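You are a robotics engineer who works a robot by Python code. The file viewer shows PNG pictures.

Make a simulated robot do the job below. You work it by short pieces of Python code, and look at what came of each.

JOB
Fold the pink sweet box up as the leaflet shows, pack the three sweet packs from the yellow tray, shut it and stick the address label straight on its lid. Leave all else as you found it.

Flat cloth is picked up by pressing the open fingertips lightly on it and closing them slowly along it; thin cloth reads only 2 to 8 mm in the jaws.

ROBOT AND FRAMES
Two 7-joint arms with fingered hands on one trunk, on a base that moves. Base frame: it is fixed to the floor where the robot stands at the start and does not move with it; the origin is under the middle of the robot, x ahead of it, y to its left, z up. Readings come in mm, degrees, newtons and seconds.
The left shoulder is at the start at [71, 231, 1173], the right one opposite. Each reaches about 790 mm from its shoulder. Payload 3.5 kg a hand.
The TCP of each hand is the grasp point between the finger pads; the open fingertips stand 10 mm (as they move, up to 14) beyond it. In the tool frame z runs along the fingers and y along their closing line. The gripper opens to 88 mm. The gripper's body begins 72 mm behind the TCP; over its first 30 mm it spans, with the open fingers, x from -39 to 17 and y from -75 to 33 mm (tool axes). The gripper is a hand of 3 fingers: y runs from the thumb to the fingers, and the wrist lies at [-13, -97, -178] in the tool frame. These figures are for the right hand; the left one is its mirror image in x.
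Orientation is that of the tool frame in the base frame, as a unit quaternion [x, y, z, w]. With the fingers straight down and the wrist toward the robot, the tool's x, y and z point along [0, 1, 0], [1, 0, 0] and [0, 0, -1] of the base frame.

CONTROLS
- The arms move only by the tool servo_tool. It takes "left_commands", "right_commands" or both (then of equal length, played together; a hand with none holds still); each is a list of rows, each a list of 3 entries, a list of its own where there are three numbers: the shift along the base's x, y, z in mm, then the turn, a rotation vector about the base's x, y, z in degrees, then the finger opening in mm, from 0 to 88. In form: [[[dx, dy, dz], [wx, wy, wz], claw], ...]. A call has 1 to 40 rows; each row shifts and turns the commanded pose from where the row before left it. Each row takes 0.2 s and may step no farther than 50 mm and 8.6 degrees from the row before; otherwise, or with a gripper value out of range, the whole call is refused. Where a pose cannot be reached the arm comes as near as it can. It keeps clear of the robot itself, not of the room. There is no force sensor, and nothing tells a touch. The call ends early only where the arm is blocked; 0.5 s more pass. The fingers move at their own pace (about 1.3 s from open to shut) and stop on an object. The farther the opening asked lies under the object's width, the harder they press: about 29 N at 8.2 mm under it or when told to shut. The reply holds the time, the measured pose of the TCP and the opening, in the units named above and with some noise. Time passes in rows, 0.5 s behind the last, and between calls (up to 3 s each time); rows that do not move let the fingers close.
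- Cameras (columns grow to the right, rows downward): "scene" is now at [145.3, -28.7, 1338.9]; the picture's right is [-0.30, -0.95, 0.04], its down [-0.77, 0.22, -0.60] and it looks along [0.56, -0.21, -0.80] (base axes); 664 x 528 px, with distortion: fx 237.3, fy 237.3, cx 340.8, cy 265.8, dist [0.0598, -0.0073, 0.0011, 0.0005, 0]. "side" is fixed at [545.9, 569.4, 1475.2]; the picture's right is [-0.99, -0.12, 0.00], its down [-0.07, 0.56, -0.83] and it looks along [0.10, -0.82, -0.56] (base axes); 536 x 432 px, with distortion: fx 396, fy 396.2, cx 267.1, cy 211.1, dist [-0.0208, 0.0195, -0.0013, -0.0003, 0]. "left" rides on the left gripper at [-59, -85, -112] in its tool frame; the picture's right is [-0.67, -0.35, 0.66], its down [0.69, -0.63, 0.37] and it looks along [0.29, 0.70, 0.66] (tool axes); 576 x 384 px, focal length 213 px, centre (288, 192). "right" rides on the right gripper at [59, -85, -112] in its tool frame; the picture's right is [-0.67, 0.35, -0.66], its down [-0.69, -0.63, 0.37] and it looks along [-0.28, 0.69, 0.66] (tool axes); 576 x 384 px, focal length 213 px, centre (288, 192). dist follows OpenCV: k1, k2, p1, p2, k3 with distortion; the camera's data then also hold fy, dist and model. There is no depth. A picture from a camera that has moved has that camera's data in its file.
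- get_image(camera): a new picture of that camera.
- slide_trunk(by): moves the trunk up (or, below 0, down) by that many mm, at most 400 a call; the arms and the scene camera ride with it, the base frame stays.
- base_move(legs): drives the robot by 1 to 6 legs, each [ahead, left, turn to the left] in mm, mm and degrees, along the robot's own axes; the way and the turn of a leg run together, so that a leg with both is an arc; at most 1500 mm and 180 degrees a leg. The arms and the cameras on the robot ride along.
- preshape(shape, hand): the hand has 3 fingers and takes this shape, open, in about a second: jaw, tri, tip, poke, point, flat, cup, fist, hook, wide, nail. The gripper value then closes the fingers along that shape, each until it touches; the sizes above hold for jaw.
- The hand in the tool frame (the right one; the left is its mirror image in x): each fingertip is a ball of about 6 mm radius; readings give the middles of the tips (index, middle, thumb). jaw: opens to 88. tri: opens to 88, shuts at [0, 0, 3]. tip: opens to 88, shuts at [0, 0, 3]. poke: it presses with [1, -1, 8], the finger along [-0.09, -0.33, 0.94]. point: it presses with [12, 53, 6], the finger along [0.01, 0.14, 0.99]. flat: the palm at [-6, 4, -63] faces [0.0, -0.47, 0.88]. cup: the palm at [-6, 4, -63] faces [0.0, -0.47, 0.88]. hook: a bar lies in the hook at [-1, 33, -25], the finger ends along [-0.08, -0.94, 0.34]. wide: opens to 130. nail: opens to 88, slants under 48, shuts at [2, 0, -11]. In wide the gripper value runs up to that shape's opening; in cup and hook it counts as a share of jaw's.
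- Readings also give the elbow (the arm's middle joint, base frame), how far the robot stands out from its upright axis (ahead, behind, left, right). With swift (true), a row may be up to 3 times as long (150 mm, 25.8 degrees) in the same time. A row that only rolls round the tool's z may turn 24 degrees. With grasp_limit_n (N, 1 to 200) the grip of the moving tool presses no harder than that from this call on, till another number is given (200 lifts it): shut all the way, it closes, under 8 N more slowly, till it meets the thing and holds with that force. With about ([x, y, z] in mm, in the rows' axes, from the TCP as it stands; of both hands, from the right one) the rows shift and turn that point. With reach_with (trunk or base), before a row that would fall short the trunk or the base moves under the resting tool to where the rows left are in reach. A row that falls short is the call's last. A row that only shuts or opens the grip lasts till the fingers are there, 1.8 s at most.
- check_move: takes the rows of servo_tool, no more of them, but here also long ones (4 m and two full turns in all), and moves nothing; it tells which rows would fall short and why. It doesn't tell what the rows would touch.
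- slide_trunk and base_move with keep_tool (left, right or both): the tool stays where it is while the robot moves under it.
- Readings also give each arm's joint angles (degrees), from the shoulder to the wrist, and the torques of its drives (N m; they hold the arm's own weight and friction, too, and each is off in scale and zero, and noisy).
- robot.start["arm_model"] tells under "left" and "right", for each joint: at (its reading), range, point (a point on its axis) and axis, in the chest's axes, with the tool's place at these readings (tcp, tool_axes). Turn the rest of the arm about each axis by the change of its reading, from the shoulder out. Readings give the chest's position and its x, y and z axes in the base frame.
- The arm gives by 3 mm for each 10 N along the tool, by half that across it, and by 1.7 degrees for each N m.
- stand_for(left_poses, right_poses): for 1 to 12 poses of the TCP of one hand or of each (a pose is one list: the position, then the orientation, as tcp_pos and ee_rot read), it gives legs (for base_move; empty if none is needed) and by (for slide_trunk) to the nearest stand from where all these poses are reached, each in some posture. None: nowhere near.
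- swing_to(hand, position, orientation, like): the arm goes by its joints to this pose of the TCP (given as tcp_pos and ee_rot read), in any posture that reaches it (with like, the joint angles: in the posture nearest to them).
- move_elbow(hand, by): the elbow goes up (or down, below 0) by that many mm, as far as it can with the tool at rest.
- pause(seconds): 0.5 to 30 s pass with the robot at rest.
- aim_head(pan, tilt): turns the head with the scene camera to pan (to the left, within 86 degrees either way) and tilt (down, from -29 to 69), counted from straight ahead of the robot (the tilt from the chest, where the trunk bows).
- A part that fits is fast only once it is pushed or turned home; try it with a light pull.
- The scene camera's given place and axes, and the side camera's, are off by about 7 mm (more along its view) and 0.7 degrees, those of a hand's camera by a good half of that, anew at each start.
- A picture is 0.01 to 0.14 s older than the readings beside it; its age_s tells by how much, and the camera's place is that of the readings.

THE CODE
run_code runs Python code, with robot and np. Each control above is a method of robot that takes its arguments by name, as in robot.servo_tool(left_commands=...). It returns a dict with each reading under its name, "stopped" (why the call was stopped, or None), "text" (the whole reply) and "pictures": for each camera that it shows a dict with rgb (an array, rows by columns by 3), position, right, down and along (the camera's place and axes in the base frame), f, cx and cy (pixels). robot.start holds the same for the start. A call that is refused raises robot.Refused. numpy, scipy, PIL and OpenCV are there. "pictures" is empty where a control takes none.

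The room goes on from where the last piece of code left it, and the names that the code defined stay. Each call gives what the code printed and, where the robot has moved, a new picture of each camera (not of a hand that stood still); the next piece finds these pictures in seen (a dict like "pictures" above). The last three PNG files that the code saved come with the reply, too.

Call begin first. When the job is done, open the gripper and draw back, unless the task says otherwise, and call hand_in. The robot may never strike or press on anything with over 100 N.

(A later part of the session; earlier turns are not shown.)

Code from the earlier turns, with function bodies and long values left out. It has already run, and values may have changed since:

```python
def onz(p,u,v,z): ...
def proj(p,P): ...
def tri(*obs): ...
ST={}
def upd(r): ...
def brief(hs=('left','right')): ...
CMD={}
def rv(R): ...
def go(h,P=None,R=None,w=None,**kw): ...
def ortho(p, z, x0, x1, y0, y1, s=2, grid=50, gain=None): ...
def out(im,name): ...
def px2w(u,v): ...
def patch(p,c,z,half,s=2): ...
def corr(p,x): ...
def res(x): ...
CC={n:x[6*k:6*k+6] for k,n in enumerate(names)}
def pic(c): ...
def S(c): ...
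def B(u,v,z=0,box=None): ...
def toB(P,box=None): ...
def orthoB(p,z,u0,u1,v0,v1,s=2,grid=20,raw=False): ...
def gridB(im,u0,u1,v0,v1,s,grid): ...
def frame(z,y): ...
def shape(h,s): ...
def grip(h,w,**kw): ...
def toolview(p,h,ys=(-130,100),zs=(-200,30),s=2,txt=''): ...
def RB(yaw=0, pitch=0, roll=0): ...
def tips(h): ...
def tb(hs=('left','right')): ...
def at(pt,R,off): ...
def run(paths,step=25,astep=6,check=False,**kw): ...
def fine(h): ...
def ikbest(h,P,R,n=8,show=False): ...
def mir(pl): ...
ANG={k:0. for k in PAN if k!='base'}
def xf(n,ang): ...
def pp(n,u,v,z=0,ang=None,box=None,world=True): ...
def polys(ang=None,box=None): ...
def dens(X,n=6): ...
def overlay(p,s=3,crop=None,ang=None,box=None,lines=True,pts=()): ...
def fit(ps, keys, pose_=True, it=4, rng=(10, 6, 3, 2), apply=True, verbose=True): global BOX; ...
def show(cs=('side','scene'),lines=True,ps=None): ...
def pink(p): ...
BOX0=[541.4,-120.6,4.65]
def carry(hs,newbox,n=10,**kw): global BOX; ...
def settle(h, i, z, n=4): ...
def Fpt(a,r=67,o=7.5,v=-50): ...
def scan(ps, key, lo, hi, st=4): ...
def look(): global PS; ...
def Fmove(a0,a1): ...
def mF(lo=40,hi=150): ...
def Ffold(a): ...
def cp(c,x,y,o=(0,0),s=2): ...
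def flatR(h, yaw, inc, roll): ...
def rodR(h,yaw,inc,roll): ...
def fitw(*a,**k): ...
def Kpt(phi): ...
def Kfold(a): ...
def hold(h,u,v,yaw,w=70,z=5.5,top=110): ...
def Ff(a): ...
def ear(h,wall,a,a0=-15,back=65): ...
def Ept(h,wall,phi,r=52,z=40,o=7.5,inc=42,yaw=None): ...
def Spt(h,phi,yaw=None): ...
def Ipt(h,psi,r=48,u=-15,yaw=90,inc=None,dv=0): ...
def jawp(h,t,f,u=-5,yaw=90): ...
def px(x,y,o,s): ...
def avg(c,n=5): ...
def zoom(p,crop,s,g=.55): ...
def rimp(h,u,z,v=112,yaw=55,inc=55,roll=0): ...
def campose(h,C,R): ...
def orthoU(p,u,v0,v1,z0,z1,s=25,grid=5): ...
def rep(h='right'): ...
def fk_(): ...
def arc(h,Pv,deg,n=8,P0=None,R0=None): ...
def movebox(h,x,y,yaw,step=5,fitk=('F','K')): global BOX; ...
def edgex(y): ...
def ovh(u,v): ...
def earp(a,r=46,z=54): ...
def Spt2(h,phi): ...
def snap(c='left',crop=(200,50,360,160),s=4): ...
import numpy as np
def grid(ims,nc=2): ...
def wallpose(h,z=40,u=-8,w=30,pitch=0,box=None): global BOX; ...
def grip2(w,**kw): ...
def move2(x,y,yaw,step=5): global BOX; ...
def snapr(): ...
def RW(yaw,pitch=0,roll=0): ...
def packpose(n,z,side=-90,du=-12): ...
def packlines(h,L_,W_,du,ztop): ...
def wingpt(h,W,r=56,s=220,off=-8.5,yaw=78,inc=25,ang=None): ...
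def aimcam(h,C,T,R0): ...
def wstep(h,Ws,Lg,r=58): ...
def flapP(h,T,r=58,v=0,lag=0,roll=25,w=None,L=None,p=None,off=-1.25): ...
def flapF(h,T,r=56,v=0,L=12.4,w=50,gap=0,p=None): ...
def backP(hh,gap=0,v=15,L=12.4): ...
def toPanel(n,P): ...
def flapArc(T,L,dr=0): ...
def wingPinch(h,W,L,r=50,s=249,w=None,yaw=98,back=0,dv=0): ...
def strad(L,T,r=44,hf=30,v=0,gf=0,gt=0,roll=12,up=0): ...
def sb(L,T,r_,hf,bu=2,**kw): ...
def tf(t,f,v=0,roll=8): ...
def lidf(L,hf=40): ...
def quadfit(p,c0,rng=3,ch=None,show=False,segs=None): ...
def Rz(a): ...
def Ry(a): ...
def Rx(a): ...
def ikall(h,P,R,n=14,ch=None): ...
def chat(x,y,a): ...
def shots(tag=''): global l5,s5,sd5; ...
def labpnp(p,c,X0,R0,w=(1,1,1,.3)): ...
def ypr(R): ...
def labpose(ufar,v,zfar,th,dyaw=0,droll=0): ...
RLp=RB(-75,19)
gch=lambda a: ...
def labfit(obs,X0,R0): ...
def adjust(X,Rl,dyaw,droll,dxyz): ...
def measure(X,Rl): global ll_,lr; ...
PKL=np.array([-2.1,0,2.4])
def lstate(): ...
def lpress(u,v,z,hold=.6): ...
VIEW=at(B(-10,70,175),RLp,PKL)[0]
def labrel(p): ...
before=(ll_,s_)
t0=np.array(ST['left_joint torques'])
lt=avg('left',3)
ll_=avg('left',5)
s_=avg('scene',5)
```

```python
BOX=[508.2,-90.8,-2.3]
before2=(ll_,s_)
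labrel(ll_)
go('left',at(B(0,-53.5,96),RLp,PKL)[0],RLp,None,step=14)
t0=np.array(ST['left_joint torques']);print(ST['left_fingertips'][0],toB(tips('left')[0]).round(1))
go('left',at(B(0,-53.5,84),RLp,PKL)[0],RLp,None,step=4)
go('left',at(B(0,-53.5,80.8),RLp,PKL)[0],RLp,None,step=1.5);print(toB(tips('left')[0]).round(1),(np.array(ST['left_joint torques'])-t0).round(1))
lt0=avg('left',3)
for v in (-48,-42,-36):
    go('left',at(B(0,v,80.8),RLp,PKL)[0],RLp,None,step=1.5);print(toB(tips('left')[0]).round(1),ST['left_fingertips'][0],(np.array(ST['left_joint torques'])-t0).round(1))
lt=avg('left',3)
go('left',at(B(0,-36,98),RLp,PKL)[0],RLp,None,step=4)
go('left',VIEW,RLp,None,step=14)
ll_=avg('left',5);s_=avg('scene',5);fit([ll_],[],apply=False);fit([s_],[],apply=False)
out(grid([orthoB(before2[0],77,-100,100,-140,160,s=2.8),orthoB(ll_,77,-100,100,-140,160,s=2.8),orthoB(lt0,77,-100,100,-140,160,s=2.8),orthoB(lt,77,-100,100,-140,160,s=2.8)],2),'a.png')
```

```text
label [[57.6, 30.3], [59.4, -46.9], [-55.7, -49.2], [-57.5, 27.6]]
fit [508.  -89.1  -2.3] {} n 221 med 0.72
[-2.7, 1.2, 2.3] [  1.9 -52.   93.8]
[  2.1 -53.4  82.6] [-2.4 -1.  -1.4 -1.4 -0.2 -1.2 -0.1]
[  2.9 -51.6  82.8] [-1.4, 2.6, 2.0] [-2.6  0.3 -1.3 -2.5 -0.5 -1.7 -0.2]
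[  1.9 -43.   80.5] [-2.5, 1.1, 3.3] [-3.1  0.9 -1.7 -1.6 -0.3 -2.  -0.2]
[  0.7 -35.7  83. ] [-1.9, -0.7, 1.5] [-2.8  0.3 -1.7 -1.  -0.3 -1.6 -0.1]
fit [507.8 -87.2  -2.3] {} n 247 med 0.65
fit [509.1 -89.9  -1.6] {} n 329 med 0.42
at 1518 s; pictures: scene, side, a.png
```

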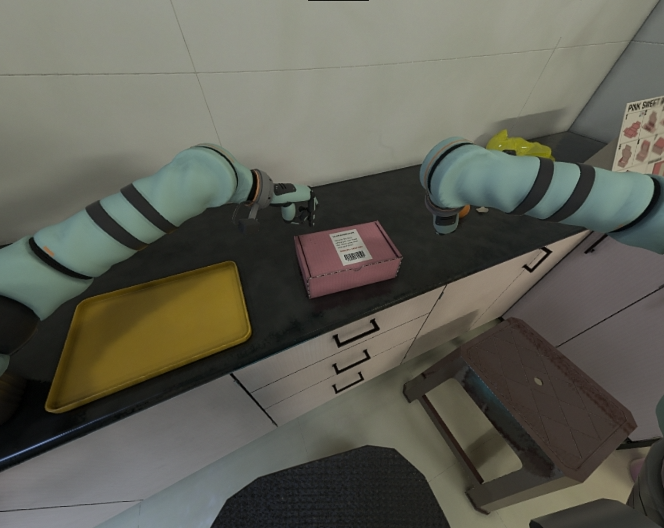

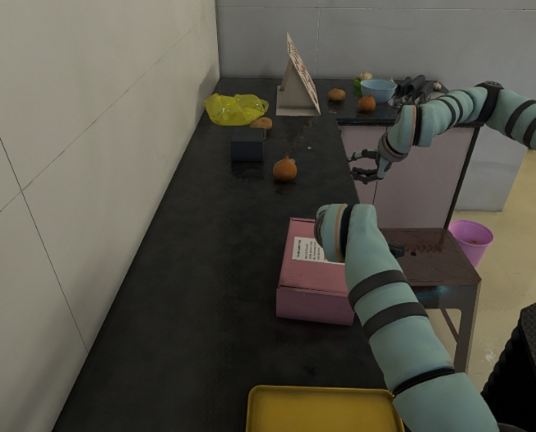

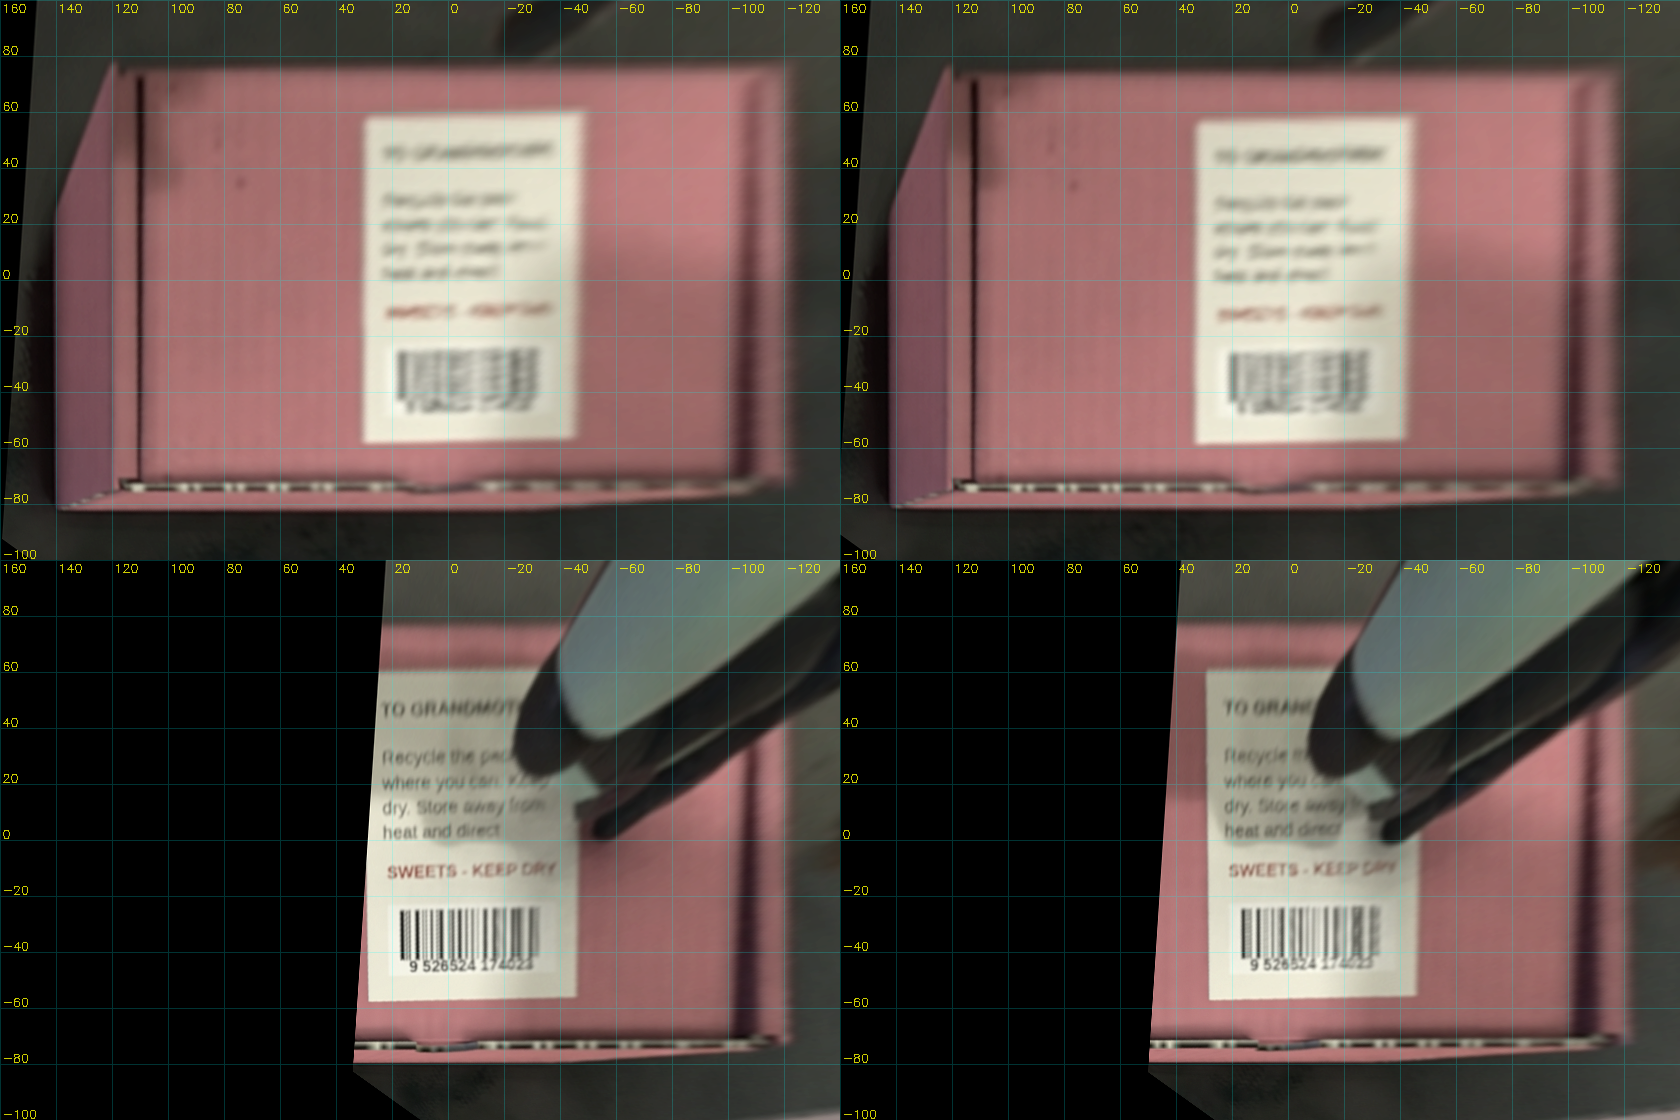

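```python
lpress(0,-10,77.3,hold=1.0)
go('left',at(B(-30,240,230),RLp,PKL)[0],RB(-55,20),None,step=18,astep=4)
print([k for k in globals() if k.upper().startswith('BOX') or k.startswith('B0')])
p0={c:corr(robot.start['pictures'][c],CC[c]) for c in ('scene','side')}
for c in p0:p0[c]['name']=c
sdN=avg('side',5);sN=avg('scene',5)
out(grid([zoom(p0['side'],(0,0,536,432),1.7),zoom(sdN,(0,0,536,432),1.7)],2),'a.png')
out(grid([ortho(p0['scene'],852,300,950,-400,300,s=1.2),ortho(sN,852,300,950,-400,300,s=1.2)],2),'b.png')
```

```text
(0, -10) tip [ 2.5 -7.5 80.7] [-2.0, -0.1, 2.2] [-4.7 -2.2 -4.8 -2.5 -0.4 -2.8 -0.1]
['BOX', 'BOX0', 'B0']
at 1528 s; pictures: scene, left, side, a.png, b.png
```

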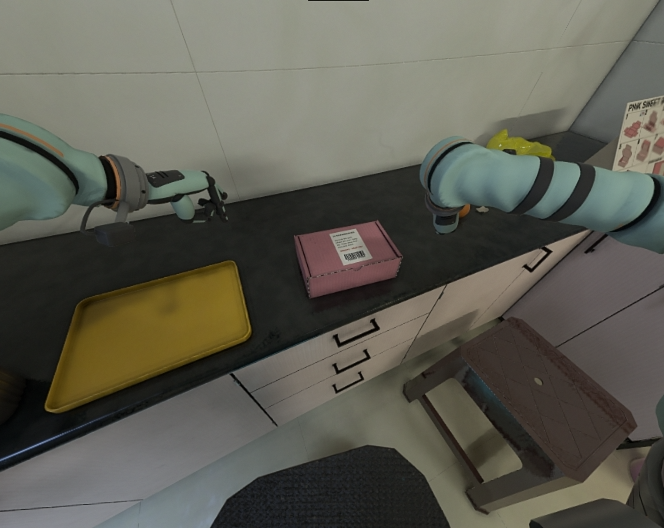

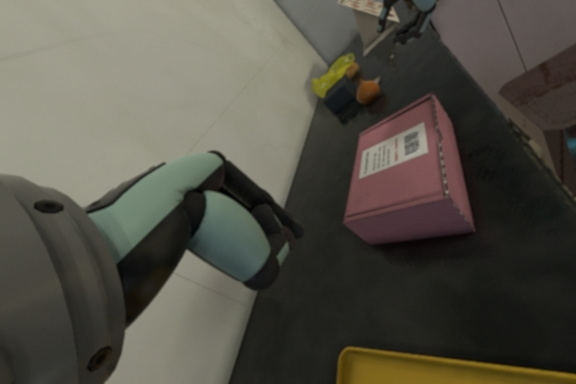

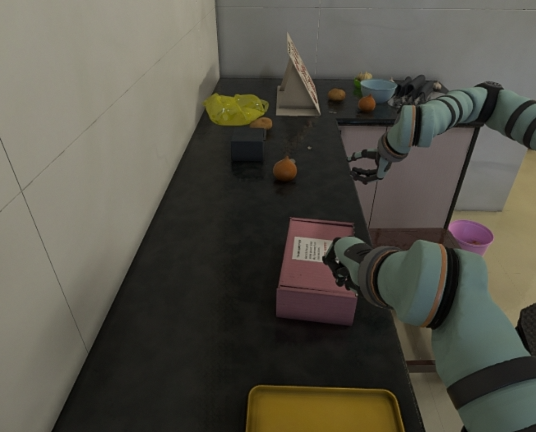

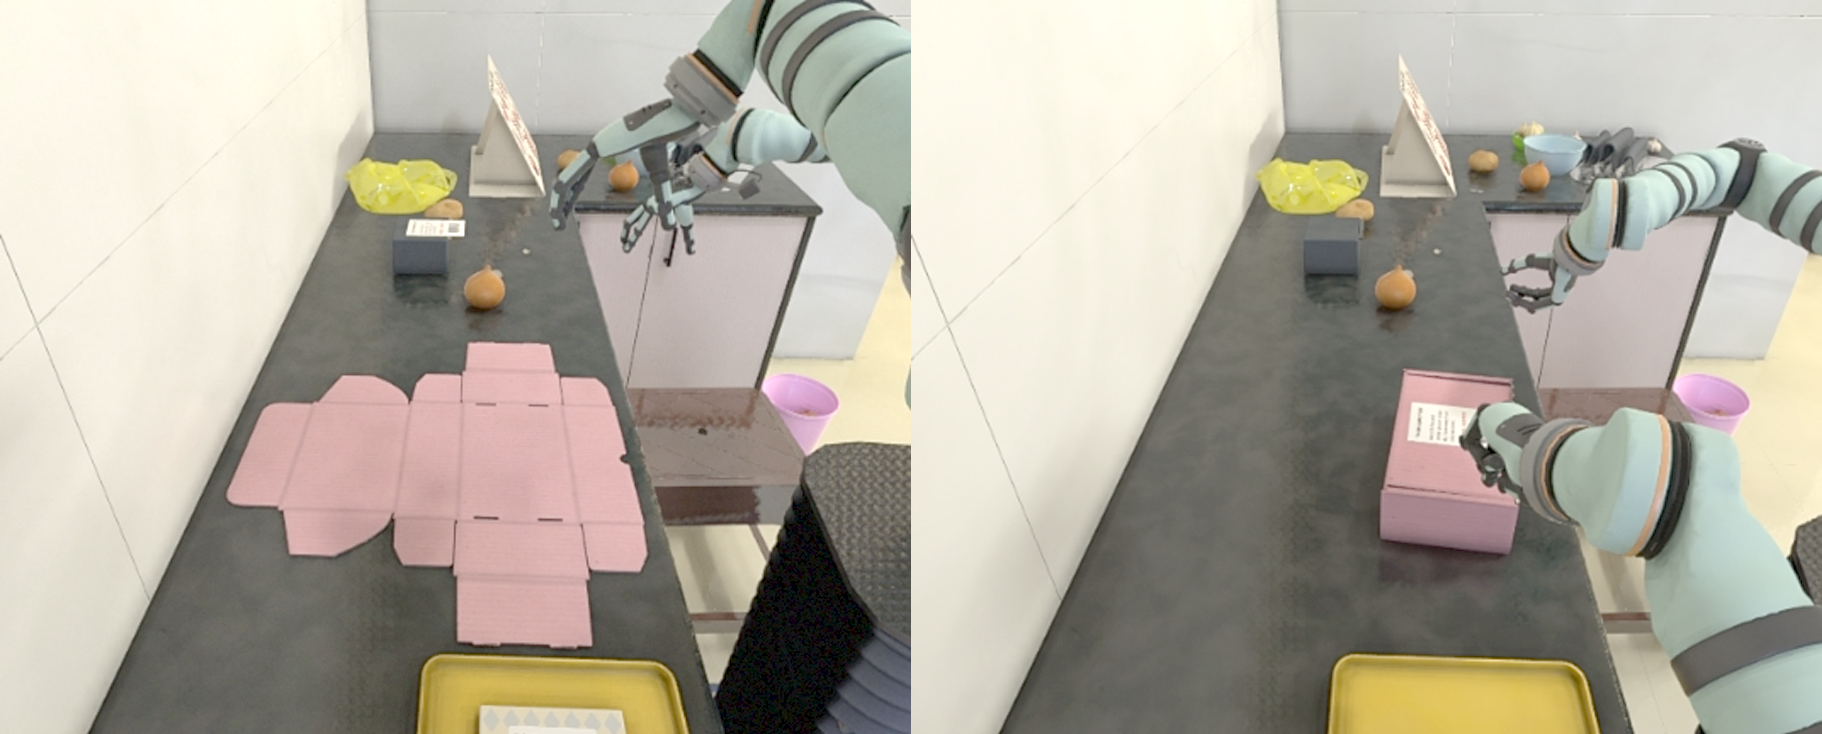

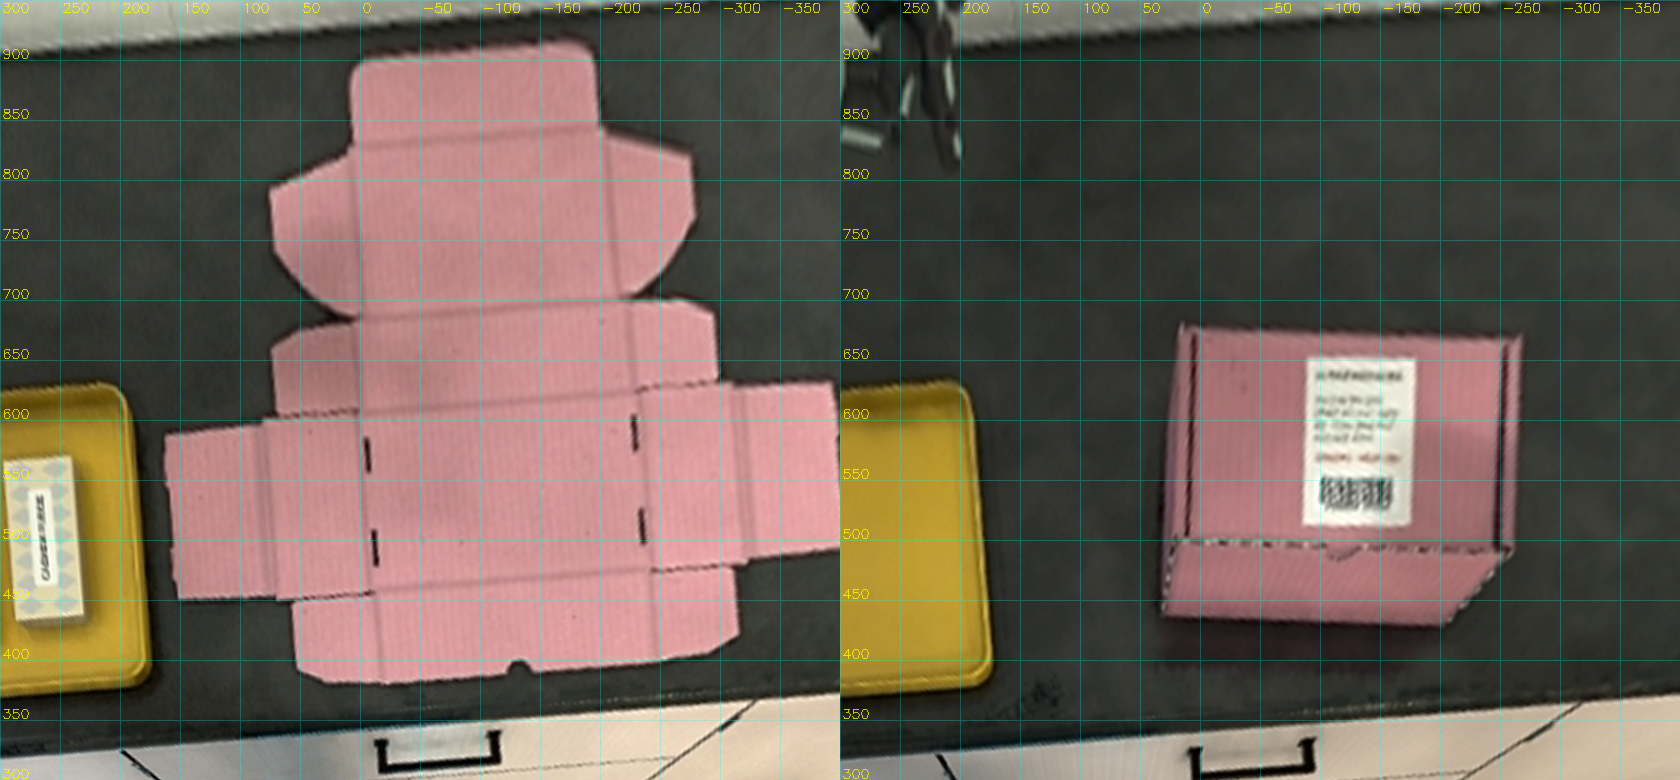

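```python
shape('left','jaw');grip('right',88)
run({'left':[(CMD['left'][0]+[-40,20,30],None,88)],'right':[(CMD['right'][0]+[-50,-70,50],None,88)]},step=15)
upd(robot.pause(seconds=3))
fl=avg('left',5);fs=avg('scene',6);fd=avg('side',6)
fit([fl,fs,fd],['F','K','L'],apply=False);print(BOX0,ANG)
brief()
out(grid([zoom(fs,(275,195,425,315),6),zoom(fd,(245,205,395,325),6)],2),'a.png')
out(zoom(fl,(300,40,520,270),4),'b.png')
```

```text
fit [508.1 -90.9  -2. ] {'F': np.float64(91.8), 'K': np.float64(88.7), 'L': np.float64(99.9)} n 899 med 0.44
[541.4, -120.6, 4.65] {'F': 90.5, 'K': 89.5, 'L': 91.5, 'T': 88, 'fel': 89.0, 'kel': 88.0, 'Sl': 90.0, 'Rl': 85.0, 'Il': 95.0, 'Wl': 89, 'fer': 93.0, 'ker': 92.0, 'Sr': 90.0, 'Rr': 88.0, 'Ir': 92.0, 'Wr': 89}
left [ 451.8  172.4 1111.1] [0.945, 0.276, 0.048, 0.168] w 87.5 q [74.3, 75.1, -42.6, 122.3, 99.3, -57.4, 36.0] elb [271.1, 564.8, 1171.1]
right [ 390.2 -350.3 1093.1] [-0.486, 0.657, -0.539, 0.203] w 81.9 q [72.1, 94.0, -49.1, 122.3, 106.8, -113.4, -81.1] elb [56.1, -406.1, 1213.3]
t 1540.6 stopped None chest [-28.3, 123.8, 1145.0] [0.9801, -0.1348, -0.1456] base [-42.5, 127.9, -7.9]
at 1542 s; pictures: scene, right, left, side, a.png, b.png
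```

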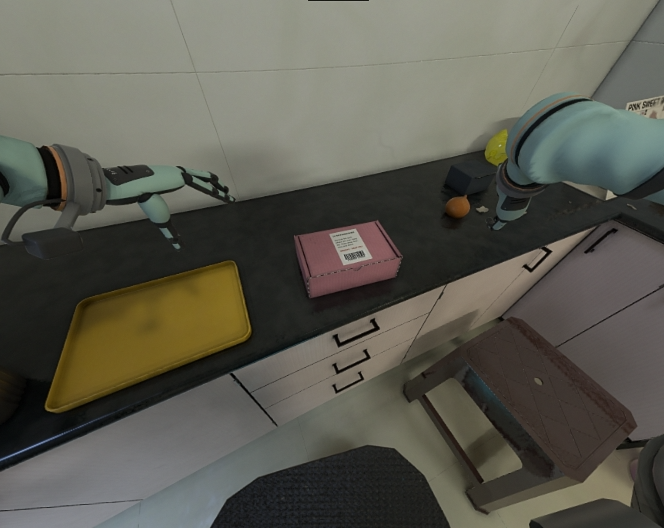

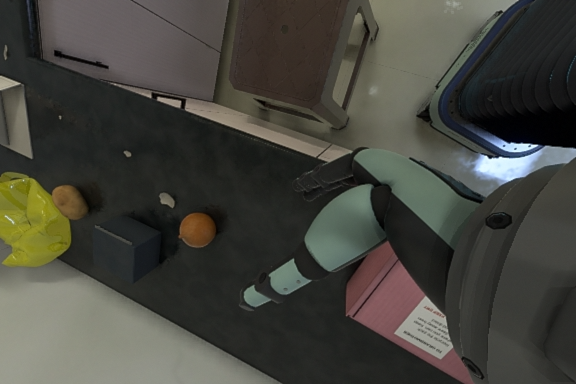

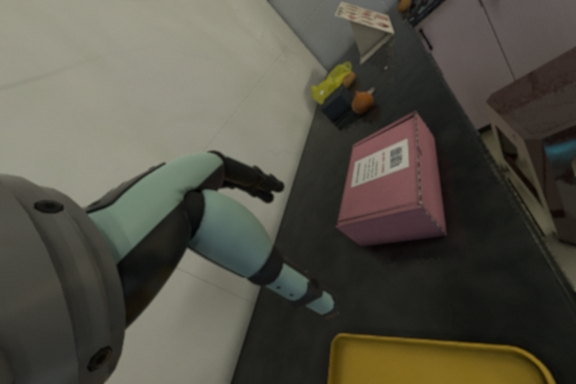

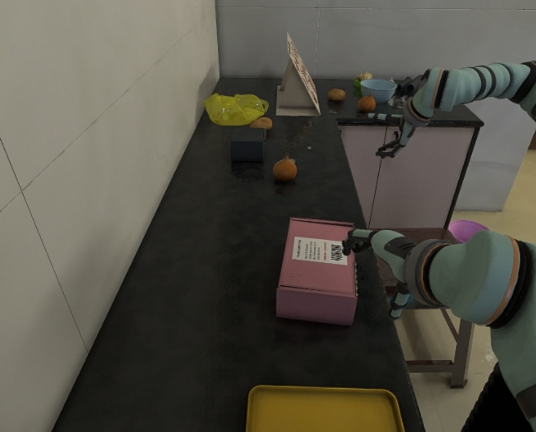

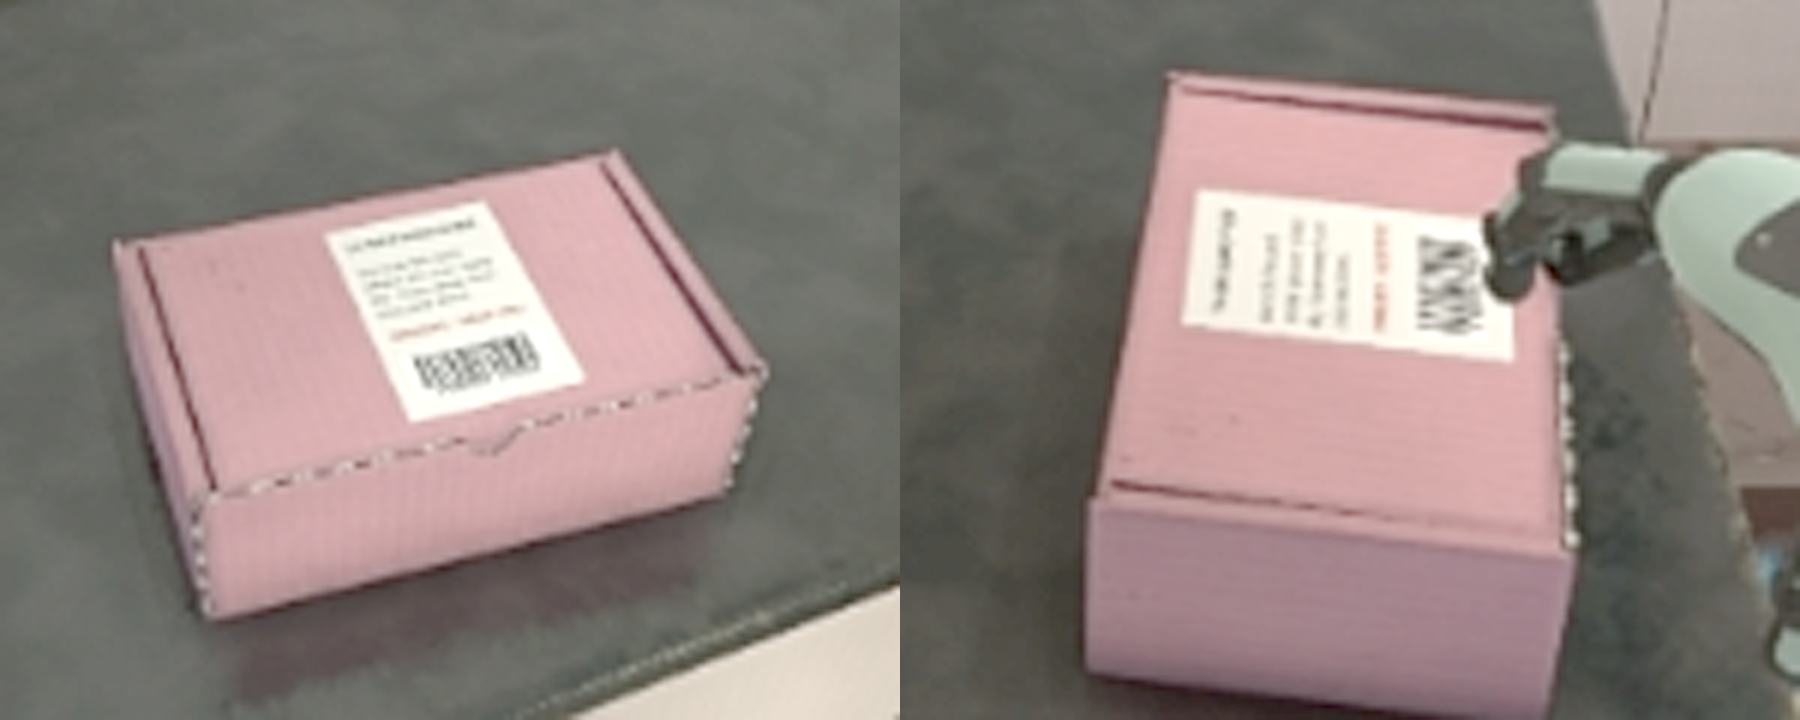

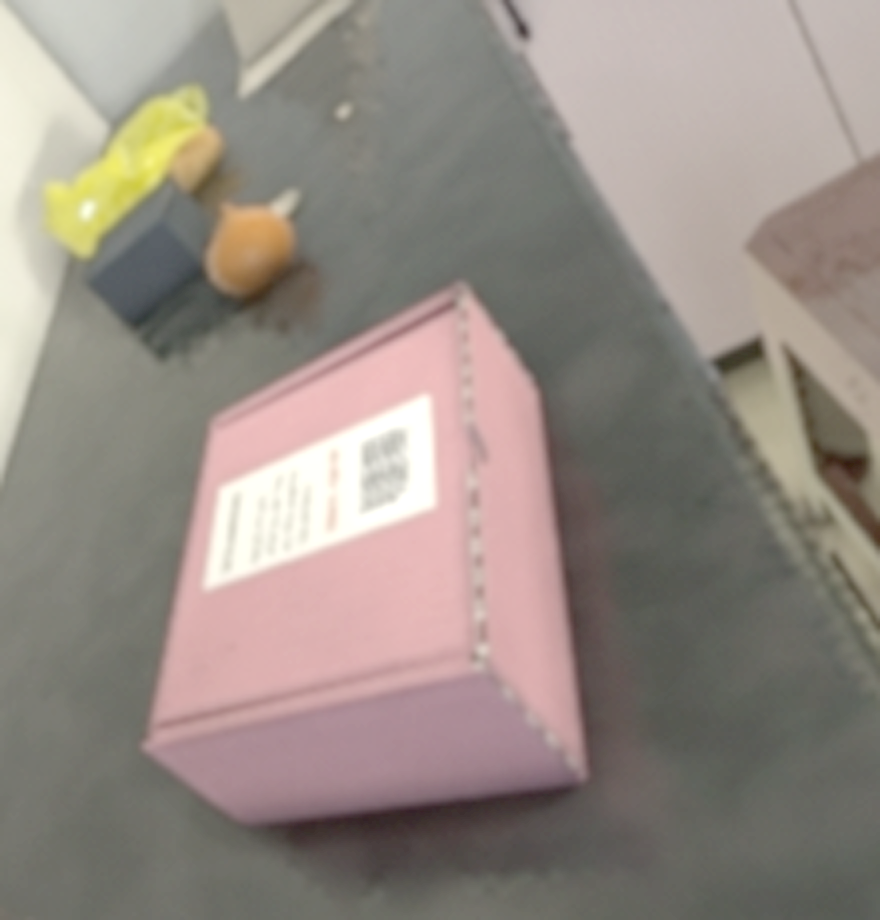

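```python
cs=quadfit(fs,np.array([(325,233),(486,201),(584,380),(410,423)])/6+[275,195]-.42,rng=1.2,ch=gch)
cl=quadfit(fl,np.array([(203,590),(220,485),(430,394),(438,508)])/4+[300,40]-.38,rng=1.5,ch=gch)
cd=quadfit(fd,(np.array([(1182,323),(1198,189),(1516,220),(1514,362)])-[900,0])/6+[245,205]-.42,rng=1.2,ch=gch,segs=[(.1,.9),(.1,.8),(.65,.95),(.1,.9)])
BOX=[508.1,-90.9,-2.0]
Q=[]
for i in range(4):
    X,e=tri((fs,*cs[i]),(fl,*cl[i]),(fd,*cd[i]));Q.append(toB(X));print(toB(X).round(1),e)
Q=np.array(Q);d=(Q[0]+Q[1]-Q[2]-Q[3])/2
print('skew',np.degrees(np.arctan2(d[1],d[0])).round(1),'slope',np.degrees(np.arctan2(d[2],d[0])).round(1))
```

```text
[56.3 32.5 77.4] [0.8, 1.3, 0.7]
[ 57.9 -44.5  77.4] [0.6, 1.0, 0.5]
[-57.2 -45.7  74.3] [1.0, 1.1, 0.1]
[-57.7  29.4  73. ] [0.7, 1.1, 0.6]
skew 1.1 slope 1.9
at 1542 s; pictures: none, as the robot has not moved
```

Request:
hand_in()

```text
Handed in.
```

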